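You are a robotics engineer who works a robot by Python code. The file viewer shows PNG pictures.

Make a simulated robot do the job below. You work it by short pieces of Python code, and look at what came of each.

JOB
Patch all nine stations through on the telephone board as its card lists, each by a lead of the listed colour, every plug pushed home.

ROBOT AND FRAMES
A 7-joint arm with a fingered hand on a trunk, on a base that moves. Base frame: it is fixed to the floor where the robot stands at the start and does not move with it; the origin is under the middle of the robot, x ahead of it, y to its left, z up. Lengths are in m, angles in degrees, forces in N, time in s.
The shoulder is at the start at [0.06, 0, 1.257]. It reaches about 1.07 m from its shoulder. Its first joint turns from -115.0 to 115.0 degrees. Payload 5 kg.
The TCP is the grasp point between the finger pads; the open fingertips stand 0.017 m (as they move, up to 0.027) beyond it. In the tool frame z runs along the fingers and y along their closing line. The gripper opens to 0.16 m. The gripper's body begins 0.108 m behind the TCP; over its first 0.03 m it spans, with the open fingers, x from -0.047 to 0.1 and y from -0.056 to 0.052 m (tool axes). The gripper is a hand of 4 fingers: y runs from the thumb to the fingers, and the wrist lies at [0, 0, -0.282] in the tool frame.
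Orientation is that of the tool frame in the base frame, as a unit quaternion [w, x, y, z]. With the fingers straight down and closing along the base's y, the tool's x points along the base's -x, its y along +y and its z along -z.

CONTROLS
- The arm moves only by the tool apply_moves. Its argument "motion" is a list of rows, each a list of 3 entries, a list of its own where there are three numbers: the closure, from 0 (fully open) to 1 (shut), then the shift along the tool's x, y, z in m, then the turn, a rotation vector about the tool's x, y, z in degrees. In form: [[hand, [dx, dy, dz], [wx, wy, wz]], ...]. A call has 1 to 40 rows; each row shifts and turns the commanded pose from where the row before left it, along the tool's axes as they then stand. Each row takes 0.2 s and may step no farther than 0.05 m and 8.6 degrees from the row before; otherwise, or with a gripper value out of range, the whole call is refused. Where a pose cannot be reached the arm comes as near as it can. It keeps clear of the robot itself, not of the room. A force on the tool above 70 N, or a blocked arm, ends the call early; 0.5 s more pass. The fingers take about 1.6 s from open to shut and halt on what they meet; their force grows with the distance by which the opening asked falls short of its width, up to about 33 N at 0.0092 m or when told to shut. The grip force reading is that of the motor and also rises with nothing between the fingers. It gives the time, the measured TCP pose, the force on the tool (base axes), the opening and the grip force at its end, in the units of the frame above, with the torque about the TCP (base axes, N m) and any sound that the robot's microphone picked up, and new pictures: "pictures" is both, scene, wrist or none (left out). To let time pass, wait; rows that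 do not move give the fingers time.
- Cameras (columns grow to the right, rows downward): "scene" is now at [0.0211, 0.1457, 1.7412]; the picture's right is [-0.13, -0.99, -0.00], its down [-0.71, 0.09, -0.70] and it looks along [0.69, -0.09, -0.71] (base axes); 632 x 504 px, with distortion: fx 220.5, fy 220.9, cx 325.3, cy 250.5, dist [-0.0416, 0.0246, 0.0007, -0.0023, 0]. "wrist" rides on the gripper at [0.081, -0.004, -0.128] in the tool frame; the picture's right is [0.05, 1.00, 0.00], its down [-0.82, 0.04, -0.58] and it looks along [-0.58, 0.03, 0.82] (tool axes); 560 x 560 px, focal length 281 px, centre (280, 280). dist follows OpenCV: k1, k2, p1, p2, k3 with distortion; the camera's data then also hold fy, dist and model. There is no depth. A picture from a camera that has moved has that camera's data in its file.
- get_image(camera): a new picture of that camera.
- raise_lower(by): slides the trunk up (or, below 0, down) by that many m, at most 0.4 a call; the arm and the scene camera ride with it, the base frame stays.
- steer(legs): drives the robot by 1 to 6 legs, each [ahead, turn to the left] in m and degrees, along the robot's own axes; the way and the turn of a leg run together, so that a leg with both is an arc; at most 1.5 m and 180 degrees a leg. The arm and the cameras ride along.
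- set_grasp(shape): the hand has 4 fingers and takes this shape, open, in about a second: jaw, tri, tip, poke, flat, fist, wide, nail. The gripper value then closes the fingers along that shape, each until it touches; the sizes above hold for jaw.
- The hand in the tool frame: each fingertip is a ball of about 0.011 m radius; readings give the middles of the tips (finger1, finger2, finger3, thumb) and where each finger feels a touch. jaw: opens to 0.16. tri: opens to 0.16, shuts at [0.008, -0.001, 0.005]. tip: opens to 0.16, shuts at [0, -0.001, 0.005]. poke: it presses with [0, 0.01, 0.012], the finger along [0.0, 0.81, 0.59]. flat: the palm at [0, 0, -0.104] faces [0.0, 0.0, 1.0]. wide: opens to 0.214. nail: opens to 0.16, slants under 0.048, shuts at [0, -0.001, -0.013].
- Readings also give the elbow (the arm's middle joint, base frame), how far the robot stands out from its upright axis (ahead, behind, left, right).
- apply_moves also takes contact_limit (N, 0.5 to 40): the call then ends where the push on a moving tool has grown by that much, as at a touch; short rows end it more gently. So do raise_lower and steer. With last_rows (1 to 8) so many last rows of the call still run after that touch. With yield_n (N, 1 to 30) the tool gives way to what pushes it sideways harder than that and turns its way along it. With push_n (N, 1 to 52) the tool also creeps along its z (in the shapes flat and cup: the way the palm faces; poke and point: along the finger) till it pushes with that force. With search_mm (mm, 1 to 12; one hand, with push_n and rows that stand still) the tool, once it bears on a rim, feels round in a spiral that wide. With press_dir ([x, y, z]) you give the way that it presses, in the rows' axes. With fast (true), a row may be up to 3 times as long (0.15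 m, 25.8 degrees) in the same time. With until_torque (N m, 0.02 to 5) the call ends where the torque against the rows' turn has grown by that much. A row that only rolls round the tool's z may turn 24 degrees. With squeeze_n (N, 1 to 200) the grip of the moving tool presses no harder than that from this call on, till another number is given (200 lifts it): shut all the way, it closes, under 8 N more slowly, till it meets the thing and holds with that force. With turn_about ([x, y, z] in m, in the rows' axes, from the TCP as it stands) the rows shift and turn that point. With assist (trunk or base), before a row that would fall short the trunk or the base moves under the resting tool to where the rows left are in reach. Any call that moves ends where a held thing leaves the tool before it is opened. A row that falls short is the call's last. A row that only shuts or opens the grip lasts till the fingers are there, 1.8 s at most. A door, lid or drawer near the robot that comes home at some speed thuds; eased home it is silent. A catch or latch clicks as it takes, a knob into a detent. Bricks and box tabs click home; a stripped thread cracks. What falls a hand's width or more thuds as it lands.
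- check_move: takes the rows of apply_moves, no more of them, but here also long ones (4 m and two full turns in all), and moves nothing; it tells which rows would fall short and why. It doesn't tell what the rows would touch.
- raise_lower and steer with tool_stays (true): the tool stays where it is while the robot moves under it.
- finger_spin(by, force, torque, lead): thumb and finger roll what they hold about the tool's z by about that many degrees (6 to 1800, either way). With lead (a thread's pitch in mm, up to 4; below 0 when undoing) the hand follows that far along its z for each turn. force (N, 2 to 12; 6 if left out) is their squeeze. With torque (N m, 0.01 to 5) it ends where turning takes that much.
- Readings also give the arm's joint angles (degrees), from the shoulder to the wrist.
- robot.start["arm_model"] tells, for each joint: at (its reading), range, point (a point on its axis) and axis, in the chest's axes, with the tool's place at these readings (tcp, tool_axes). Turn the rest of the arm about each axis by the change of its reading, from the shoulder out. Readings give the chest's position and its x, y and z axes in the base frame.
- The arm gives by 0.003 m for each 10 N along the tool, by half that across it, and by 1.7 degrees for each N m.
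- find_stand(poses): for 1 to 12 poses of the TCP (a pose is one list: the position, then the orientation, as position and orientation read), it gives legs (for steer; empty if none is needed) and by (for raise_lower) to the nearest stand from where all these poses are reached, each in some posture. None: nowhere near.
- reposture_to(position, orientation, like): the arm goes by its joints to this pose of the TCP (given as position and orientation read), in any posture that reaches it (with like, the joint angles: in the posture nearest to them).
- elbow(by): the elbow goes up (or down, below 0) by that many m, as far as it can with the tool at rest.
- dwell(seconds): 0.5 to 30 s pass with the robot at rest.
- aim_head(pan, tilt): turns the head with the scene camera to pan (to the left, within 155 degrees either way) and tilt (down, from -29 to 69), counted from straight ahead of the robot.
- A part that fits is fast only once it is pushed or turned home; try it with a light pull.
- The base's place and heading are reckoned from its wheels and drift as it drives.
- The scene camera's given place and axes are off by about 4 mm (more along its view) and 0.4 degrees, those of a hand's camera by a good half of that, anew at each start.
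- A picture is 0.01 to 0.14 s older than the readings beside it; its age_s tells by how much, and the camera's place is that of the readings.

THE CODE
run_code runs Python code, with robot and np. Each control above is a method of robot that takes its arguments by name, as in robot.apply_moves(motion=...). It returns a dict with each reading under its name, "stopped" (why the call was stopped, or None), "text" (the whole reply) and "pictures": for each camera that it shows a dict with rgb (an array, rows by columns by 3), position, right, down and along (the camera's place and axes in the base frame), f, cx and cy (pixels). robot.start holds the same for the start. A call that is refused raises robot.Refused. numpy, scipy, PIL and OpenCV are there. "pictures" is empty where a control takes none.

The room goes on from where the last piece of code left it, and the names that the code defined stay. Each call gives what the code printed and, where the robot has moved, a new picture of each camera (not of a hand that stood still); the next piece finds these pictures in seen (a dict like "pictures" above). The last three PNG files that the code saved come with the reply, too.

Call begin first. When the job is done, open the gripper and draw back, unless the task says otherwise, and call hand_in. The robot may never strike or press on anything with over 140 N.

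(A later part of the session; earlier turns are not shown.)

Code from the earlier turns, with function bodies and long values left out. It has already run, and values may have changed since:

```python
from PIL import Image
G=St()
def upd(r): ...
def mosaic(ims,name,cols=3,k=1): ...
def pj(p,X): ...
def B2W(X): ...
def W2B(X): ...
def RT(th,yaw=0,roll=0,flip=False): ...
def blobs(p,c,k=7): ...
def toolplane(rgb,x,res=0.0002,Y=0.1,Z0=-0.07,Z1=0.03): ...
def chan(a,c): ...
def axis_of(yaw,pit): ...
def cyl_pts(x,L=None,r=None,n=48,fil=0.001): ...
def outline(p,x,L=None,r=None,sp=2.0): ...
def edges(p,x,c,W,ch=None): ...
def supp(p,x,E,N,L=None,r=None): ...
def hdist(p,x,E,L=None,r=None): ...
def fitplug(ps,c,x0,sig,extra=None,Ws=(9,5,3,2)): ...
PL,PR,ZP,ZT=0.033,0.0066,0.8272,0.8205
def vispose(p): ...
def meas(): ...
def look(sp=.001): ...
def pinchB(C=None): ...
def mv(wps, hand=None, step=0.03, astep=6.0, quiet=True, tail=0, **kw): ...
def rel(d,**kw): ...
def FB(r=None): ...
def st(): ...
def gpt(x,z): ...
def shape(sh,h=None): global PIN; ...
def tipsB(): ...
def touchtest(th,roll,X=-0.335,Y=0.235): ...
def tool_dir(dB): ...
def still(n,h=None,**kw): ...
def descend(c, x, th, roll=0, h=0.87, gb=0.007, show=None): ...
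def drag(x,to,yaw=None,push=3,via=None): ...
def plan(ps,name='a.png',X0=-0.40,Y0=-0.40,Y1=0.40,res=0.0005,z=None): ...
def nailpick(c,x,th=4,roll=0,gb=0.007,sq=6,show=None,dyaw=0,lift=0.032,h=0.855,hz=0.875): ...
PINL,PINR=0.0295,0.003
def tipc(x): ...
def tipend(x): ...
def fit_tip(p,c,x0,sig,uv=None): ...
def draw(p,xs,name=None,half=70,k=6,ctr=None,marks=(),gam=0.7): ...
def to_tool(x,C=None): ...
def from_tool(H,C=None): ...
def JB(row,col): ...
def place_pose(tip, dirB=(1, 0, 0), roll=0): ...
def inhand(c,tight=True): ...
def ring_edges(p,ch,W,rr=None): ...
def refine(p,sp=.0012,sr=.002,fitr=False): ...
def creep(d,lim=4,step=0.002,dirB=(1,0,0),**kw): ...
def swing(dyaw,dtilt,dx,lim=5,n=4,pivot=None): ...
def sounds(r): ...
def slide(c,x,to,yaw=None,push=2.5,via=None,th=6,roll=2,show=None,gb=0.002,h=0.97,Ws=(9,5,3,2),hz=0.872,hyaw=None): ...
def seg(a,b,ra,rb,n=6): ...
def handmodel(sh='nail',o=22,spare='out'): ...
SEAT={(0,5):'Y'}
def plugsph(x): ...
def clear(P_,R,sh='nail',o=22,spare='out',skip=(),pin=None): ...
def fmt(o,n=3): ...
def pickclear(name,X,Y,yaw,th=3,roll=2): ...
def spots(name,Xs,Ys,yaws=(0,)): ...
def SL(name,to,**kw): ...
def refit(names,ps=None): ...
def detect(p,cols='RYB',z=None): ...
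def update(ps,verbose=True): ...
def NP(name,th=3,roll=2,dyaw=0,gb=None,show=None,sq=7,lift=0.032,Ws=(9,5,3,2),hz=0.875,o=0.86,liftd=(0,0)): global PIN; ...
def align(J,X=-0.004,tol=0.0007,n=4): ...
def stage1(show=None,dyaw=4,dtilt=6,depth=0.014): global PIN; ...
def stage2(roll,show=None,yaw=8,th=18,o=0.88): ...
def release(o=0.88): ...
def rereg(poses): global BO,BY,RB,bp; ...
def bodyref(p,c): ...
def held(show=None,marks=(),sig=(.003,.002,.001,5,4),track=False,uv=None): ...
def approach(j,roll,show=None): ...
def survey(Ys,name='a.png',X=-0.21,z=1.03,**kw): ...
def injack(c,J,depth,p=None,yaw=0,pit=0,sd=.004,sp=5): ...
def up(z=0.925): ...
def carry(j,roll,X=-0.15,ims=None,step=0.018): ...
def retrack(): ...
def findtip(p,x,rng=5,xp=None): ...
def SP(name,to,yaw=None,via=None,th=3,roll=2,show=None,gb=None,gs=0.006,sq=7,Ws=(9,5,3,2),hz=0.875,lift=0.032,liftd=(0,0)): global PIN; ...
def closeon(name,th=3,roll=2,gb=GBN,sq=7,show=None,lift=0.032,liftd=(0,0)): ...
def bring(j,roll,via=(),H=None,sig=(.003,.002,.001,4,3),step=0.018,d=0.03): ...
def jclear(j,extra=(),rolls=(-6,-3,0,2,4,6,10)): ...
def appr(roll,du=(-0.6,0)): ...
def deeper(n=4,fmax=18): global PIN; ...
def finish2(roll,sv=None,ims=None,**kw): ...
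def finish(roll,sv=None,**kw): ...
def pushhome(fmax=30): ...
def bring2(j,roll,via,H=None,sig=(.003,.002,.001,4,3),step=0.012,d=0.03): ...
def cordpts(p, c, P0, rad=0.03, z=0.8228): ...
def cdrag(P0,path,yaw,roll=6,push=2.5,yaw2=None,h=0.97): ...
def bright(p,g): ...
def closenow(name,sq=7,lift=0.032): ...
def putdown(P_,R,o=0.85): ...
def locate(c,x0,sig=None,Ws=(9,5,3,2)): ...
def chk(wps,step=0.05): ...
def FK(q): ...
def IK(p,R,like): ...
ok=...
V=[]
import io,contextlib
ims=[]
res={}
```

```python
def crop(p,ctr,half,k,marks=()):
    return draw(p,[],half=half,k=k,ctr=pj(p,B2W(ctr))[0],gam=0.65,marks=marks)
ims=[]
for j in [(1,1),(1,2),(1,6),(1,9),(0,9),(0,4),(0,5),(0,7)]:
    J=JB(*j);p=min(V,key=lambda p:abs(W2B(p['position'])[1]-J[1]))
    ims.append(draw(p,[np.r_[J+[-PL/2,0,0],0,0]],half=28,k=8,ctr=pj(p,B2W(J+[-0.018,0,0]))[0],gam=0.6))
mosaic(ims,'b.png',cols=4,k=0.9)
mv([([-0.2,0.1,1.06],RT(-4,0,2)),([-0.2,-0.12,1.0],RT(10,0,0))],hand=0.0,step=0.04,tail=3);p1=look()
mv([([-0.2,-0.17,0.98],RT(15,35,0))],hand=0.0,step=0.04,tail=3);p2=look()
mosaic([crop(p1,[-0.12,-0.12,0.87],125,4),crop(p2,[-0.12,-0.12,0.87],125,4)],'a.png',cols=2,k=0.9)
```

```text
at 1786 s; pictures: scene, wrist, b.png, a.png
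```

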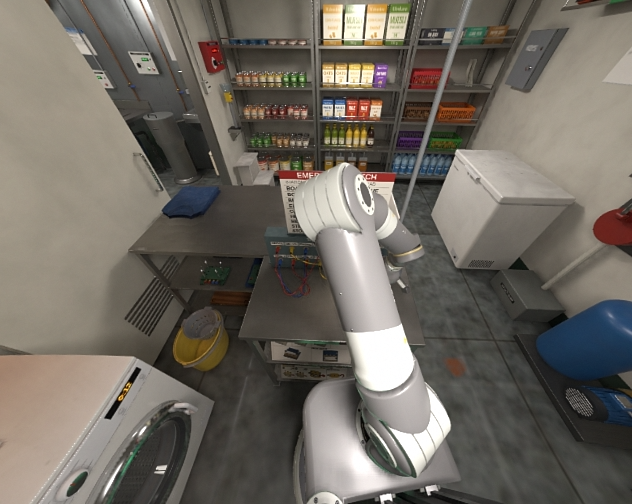

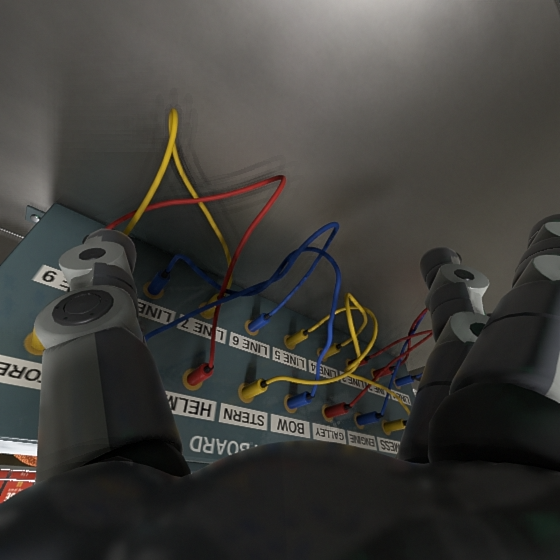

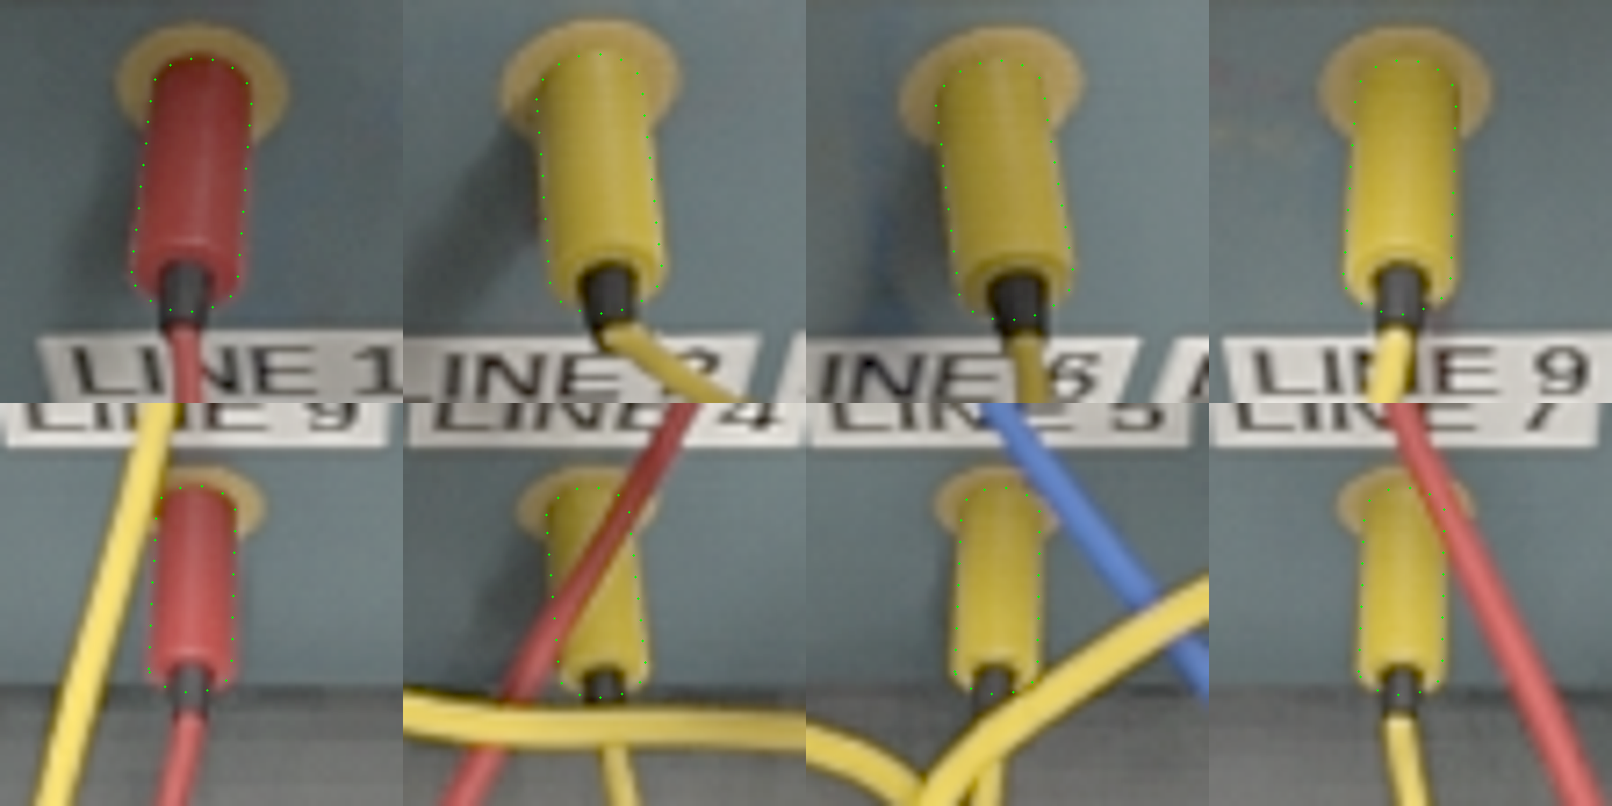

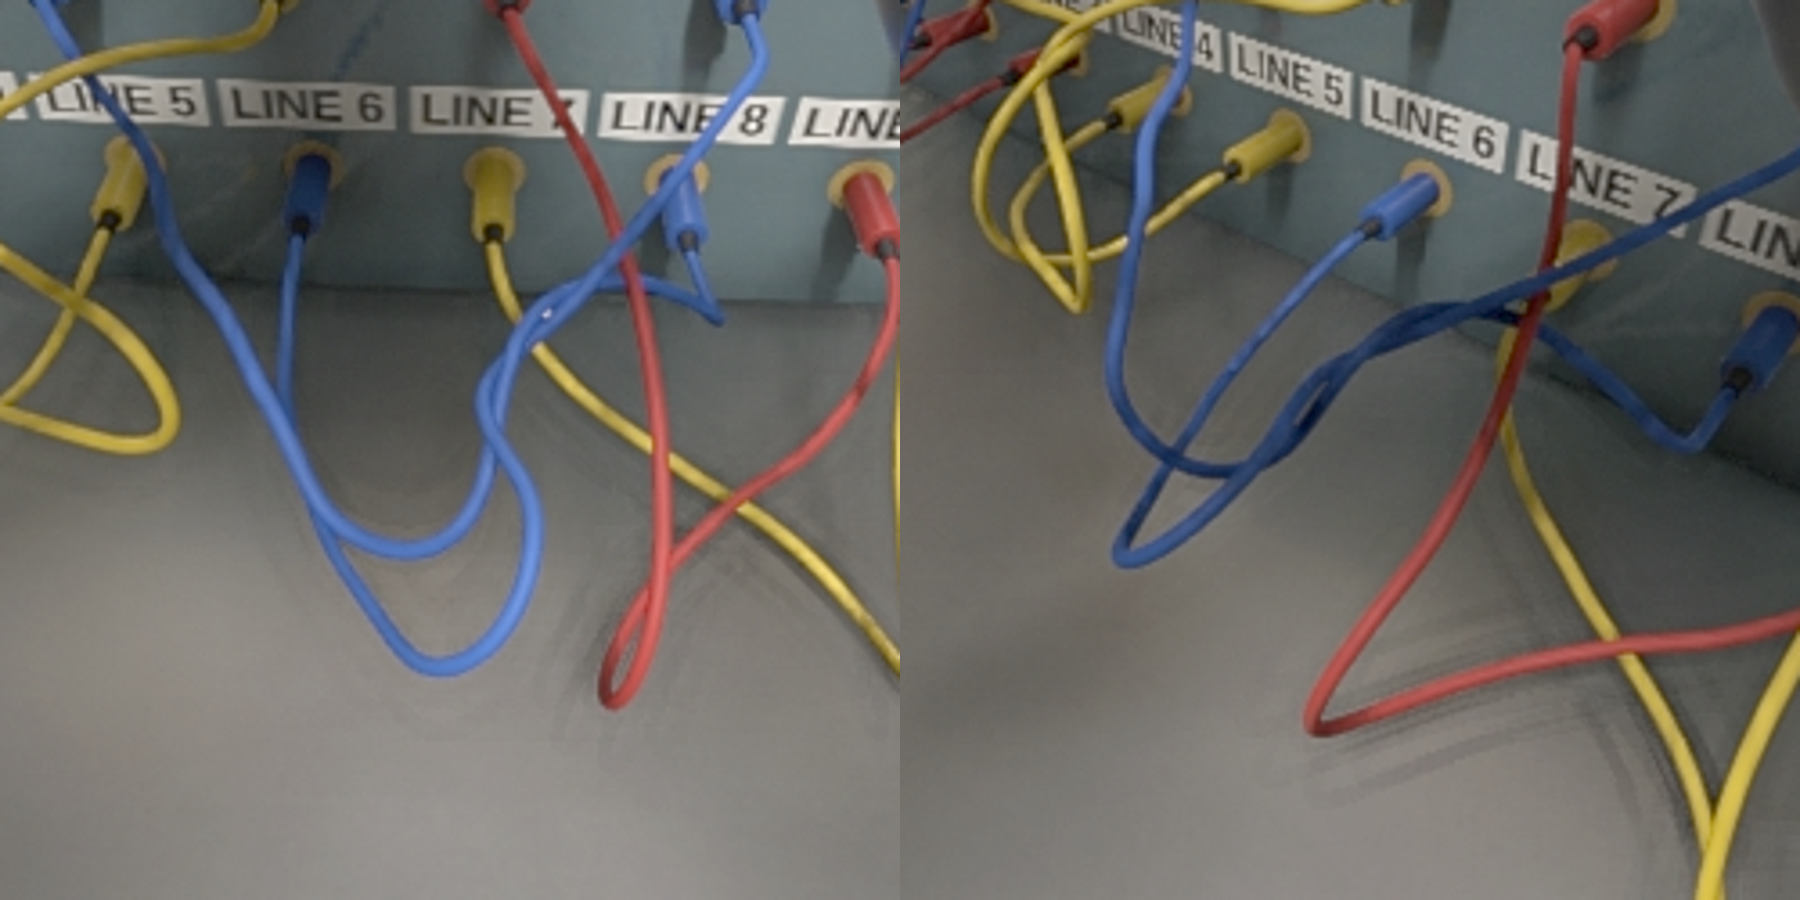

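```python
wp=[([-0.23,-0.2,1.06],RT(5,10,0)),([-0.28,-0.42,1.08],RT(0,0,0))]
chk(wp);mv(wp,hand=0.0,step=0.03,tail=2);upd(robot.set_grasp(shape='jaw'));r=upd(robot.dwell(seconds=3));print(r['opening'],r['force'],r.get('heard'),r['joint angles'])
s=robot.get_image(camera='scene')['pictures']['scene']['rgb']
Image.fromarray(s).crop((235,160,435,345)).resize((1400,1295),Image.LANCZOS).save('a.png')
```

```text
9 every row is in reach
fingertips at the last pose, as now bent (base frame): [[0.351, -0.221, 1.08], [0.374, -0.259, 1.06], [0.41, -0.231, 1.08], [0.344, -0.44, 1.062]]
0.1595 [0.8, 0.4, 0.2] None [-9.8, 40.7, -74.3, 112.8, -114.1, -74.2, 36.3]
at 1793 s; pictures: scene, wrist, a.png
```

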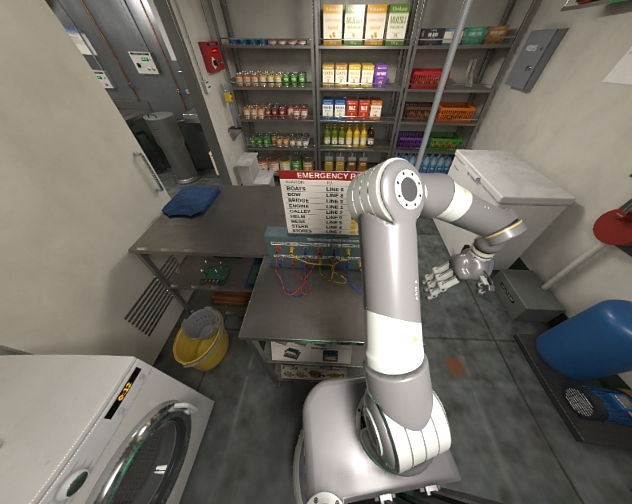

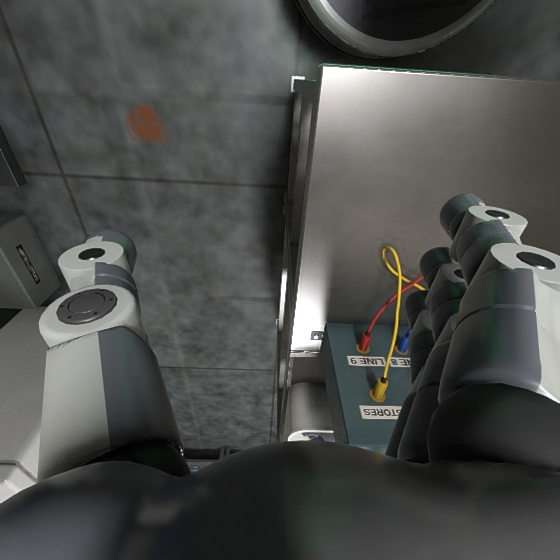

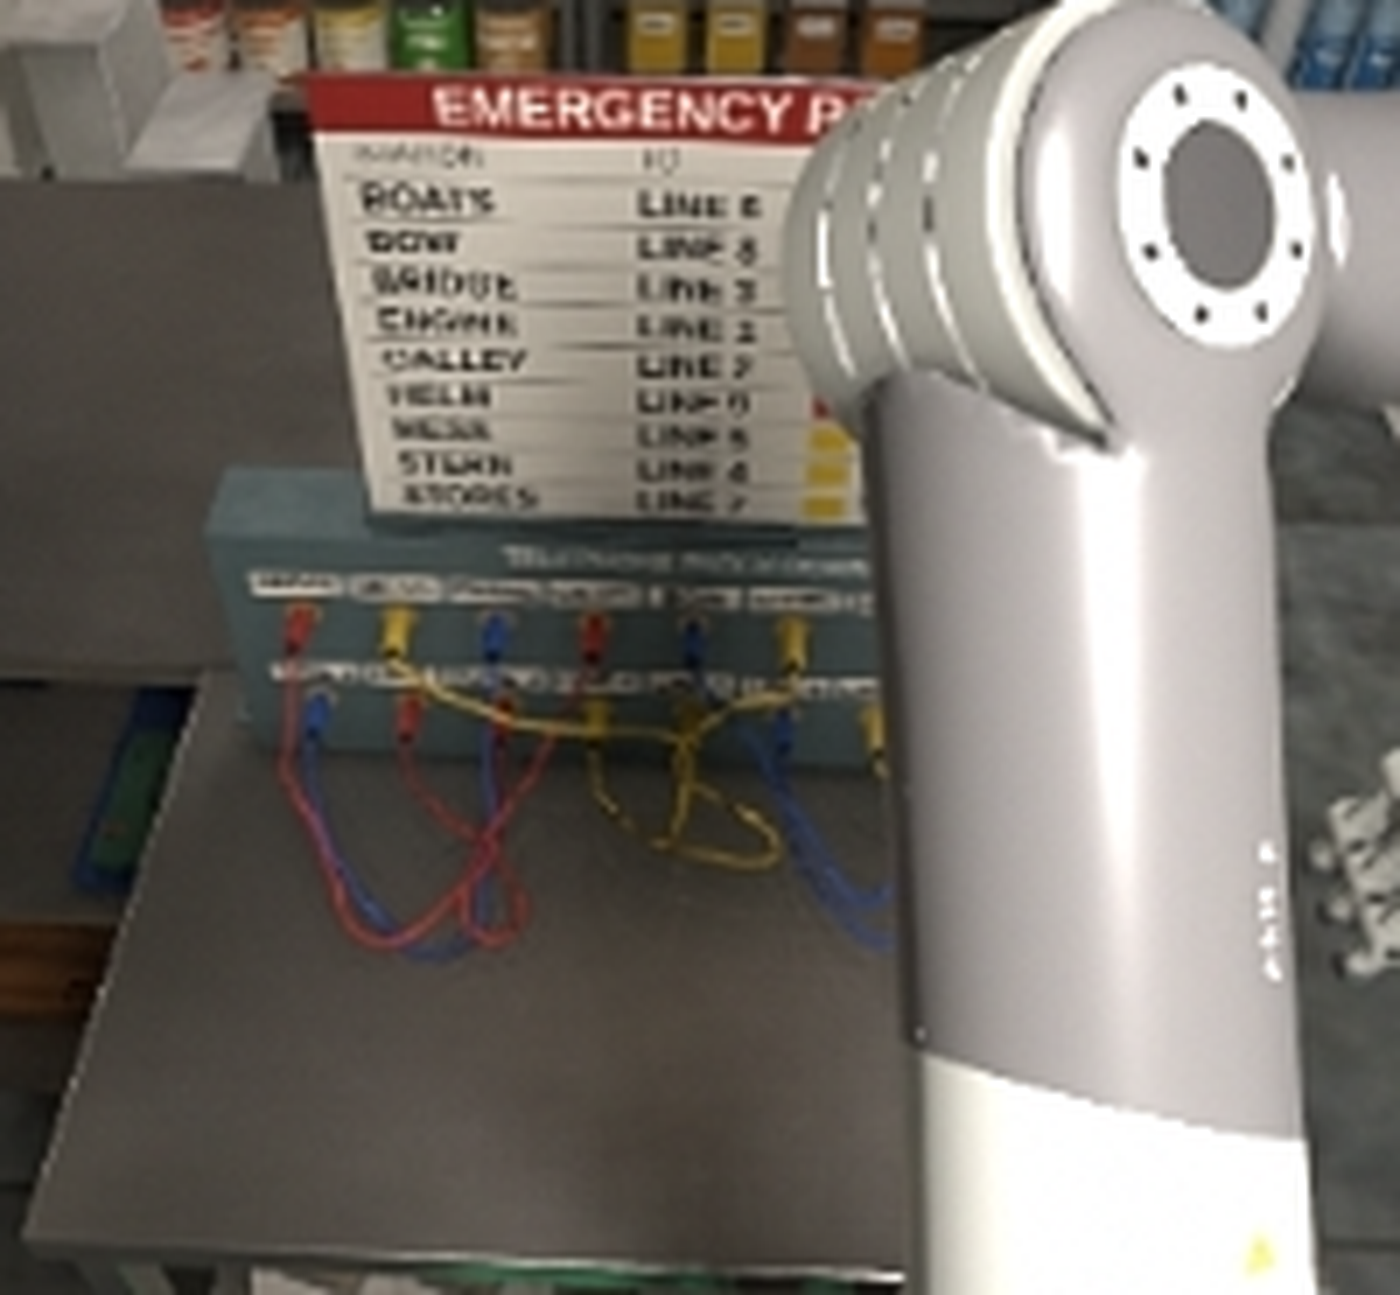

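Request:
hand_in()

```text
Handed in.
```

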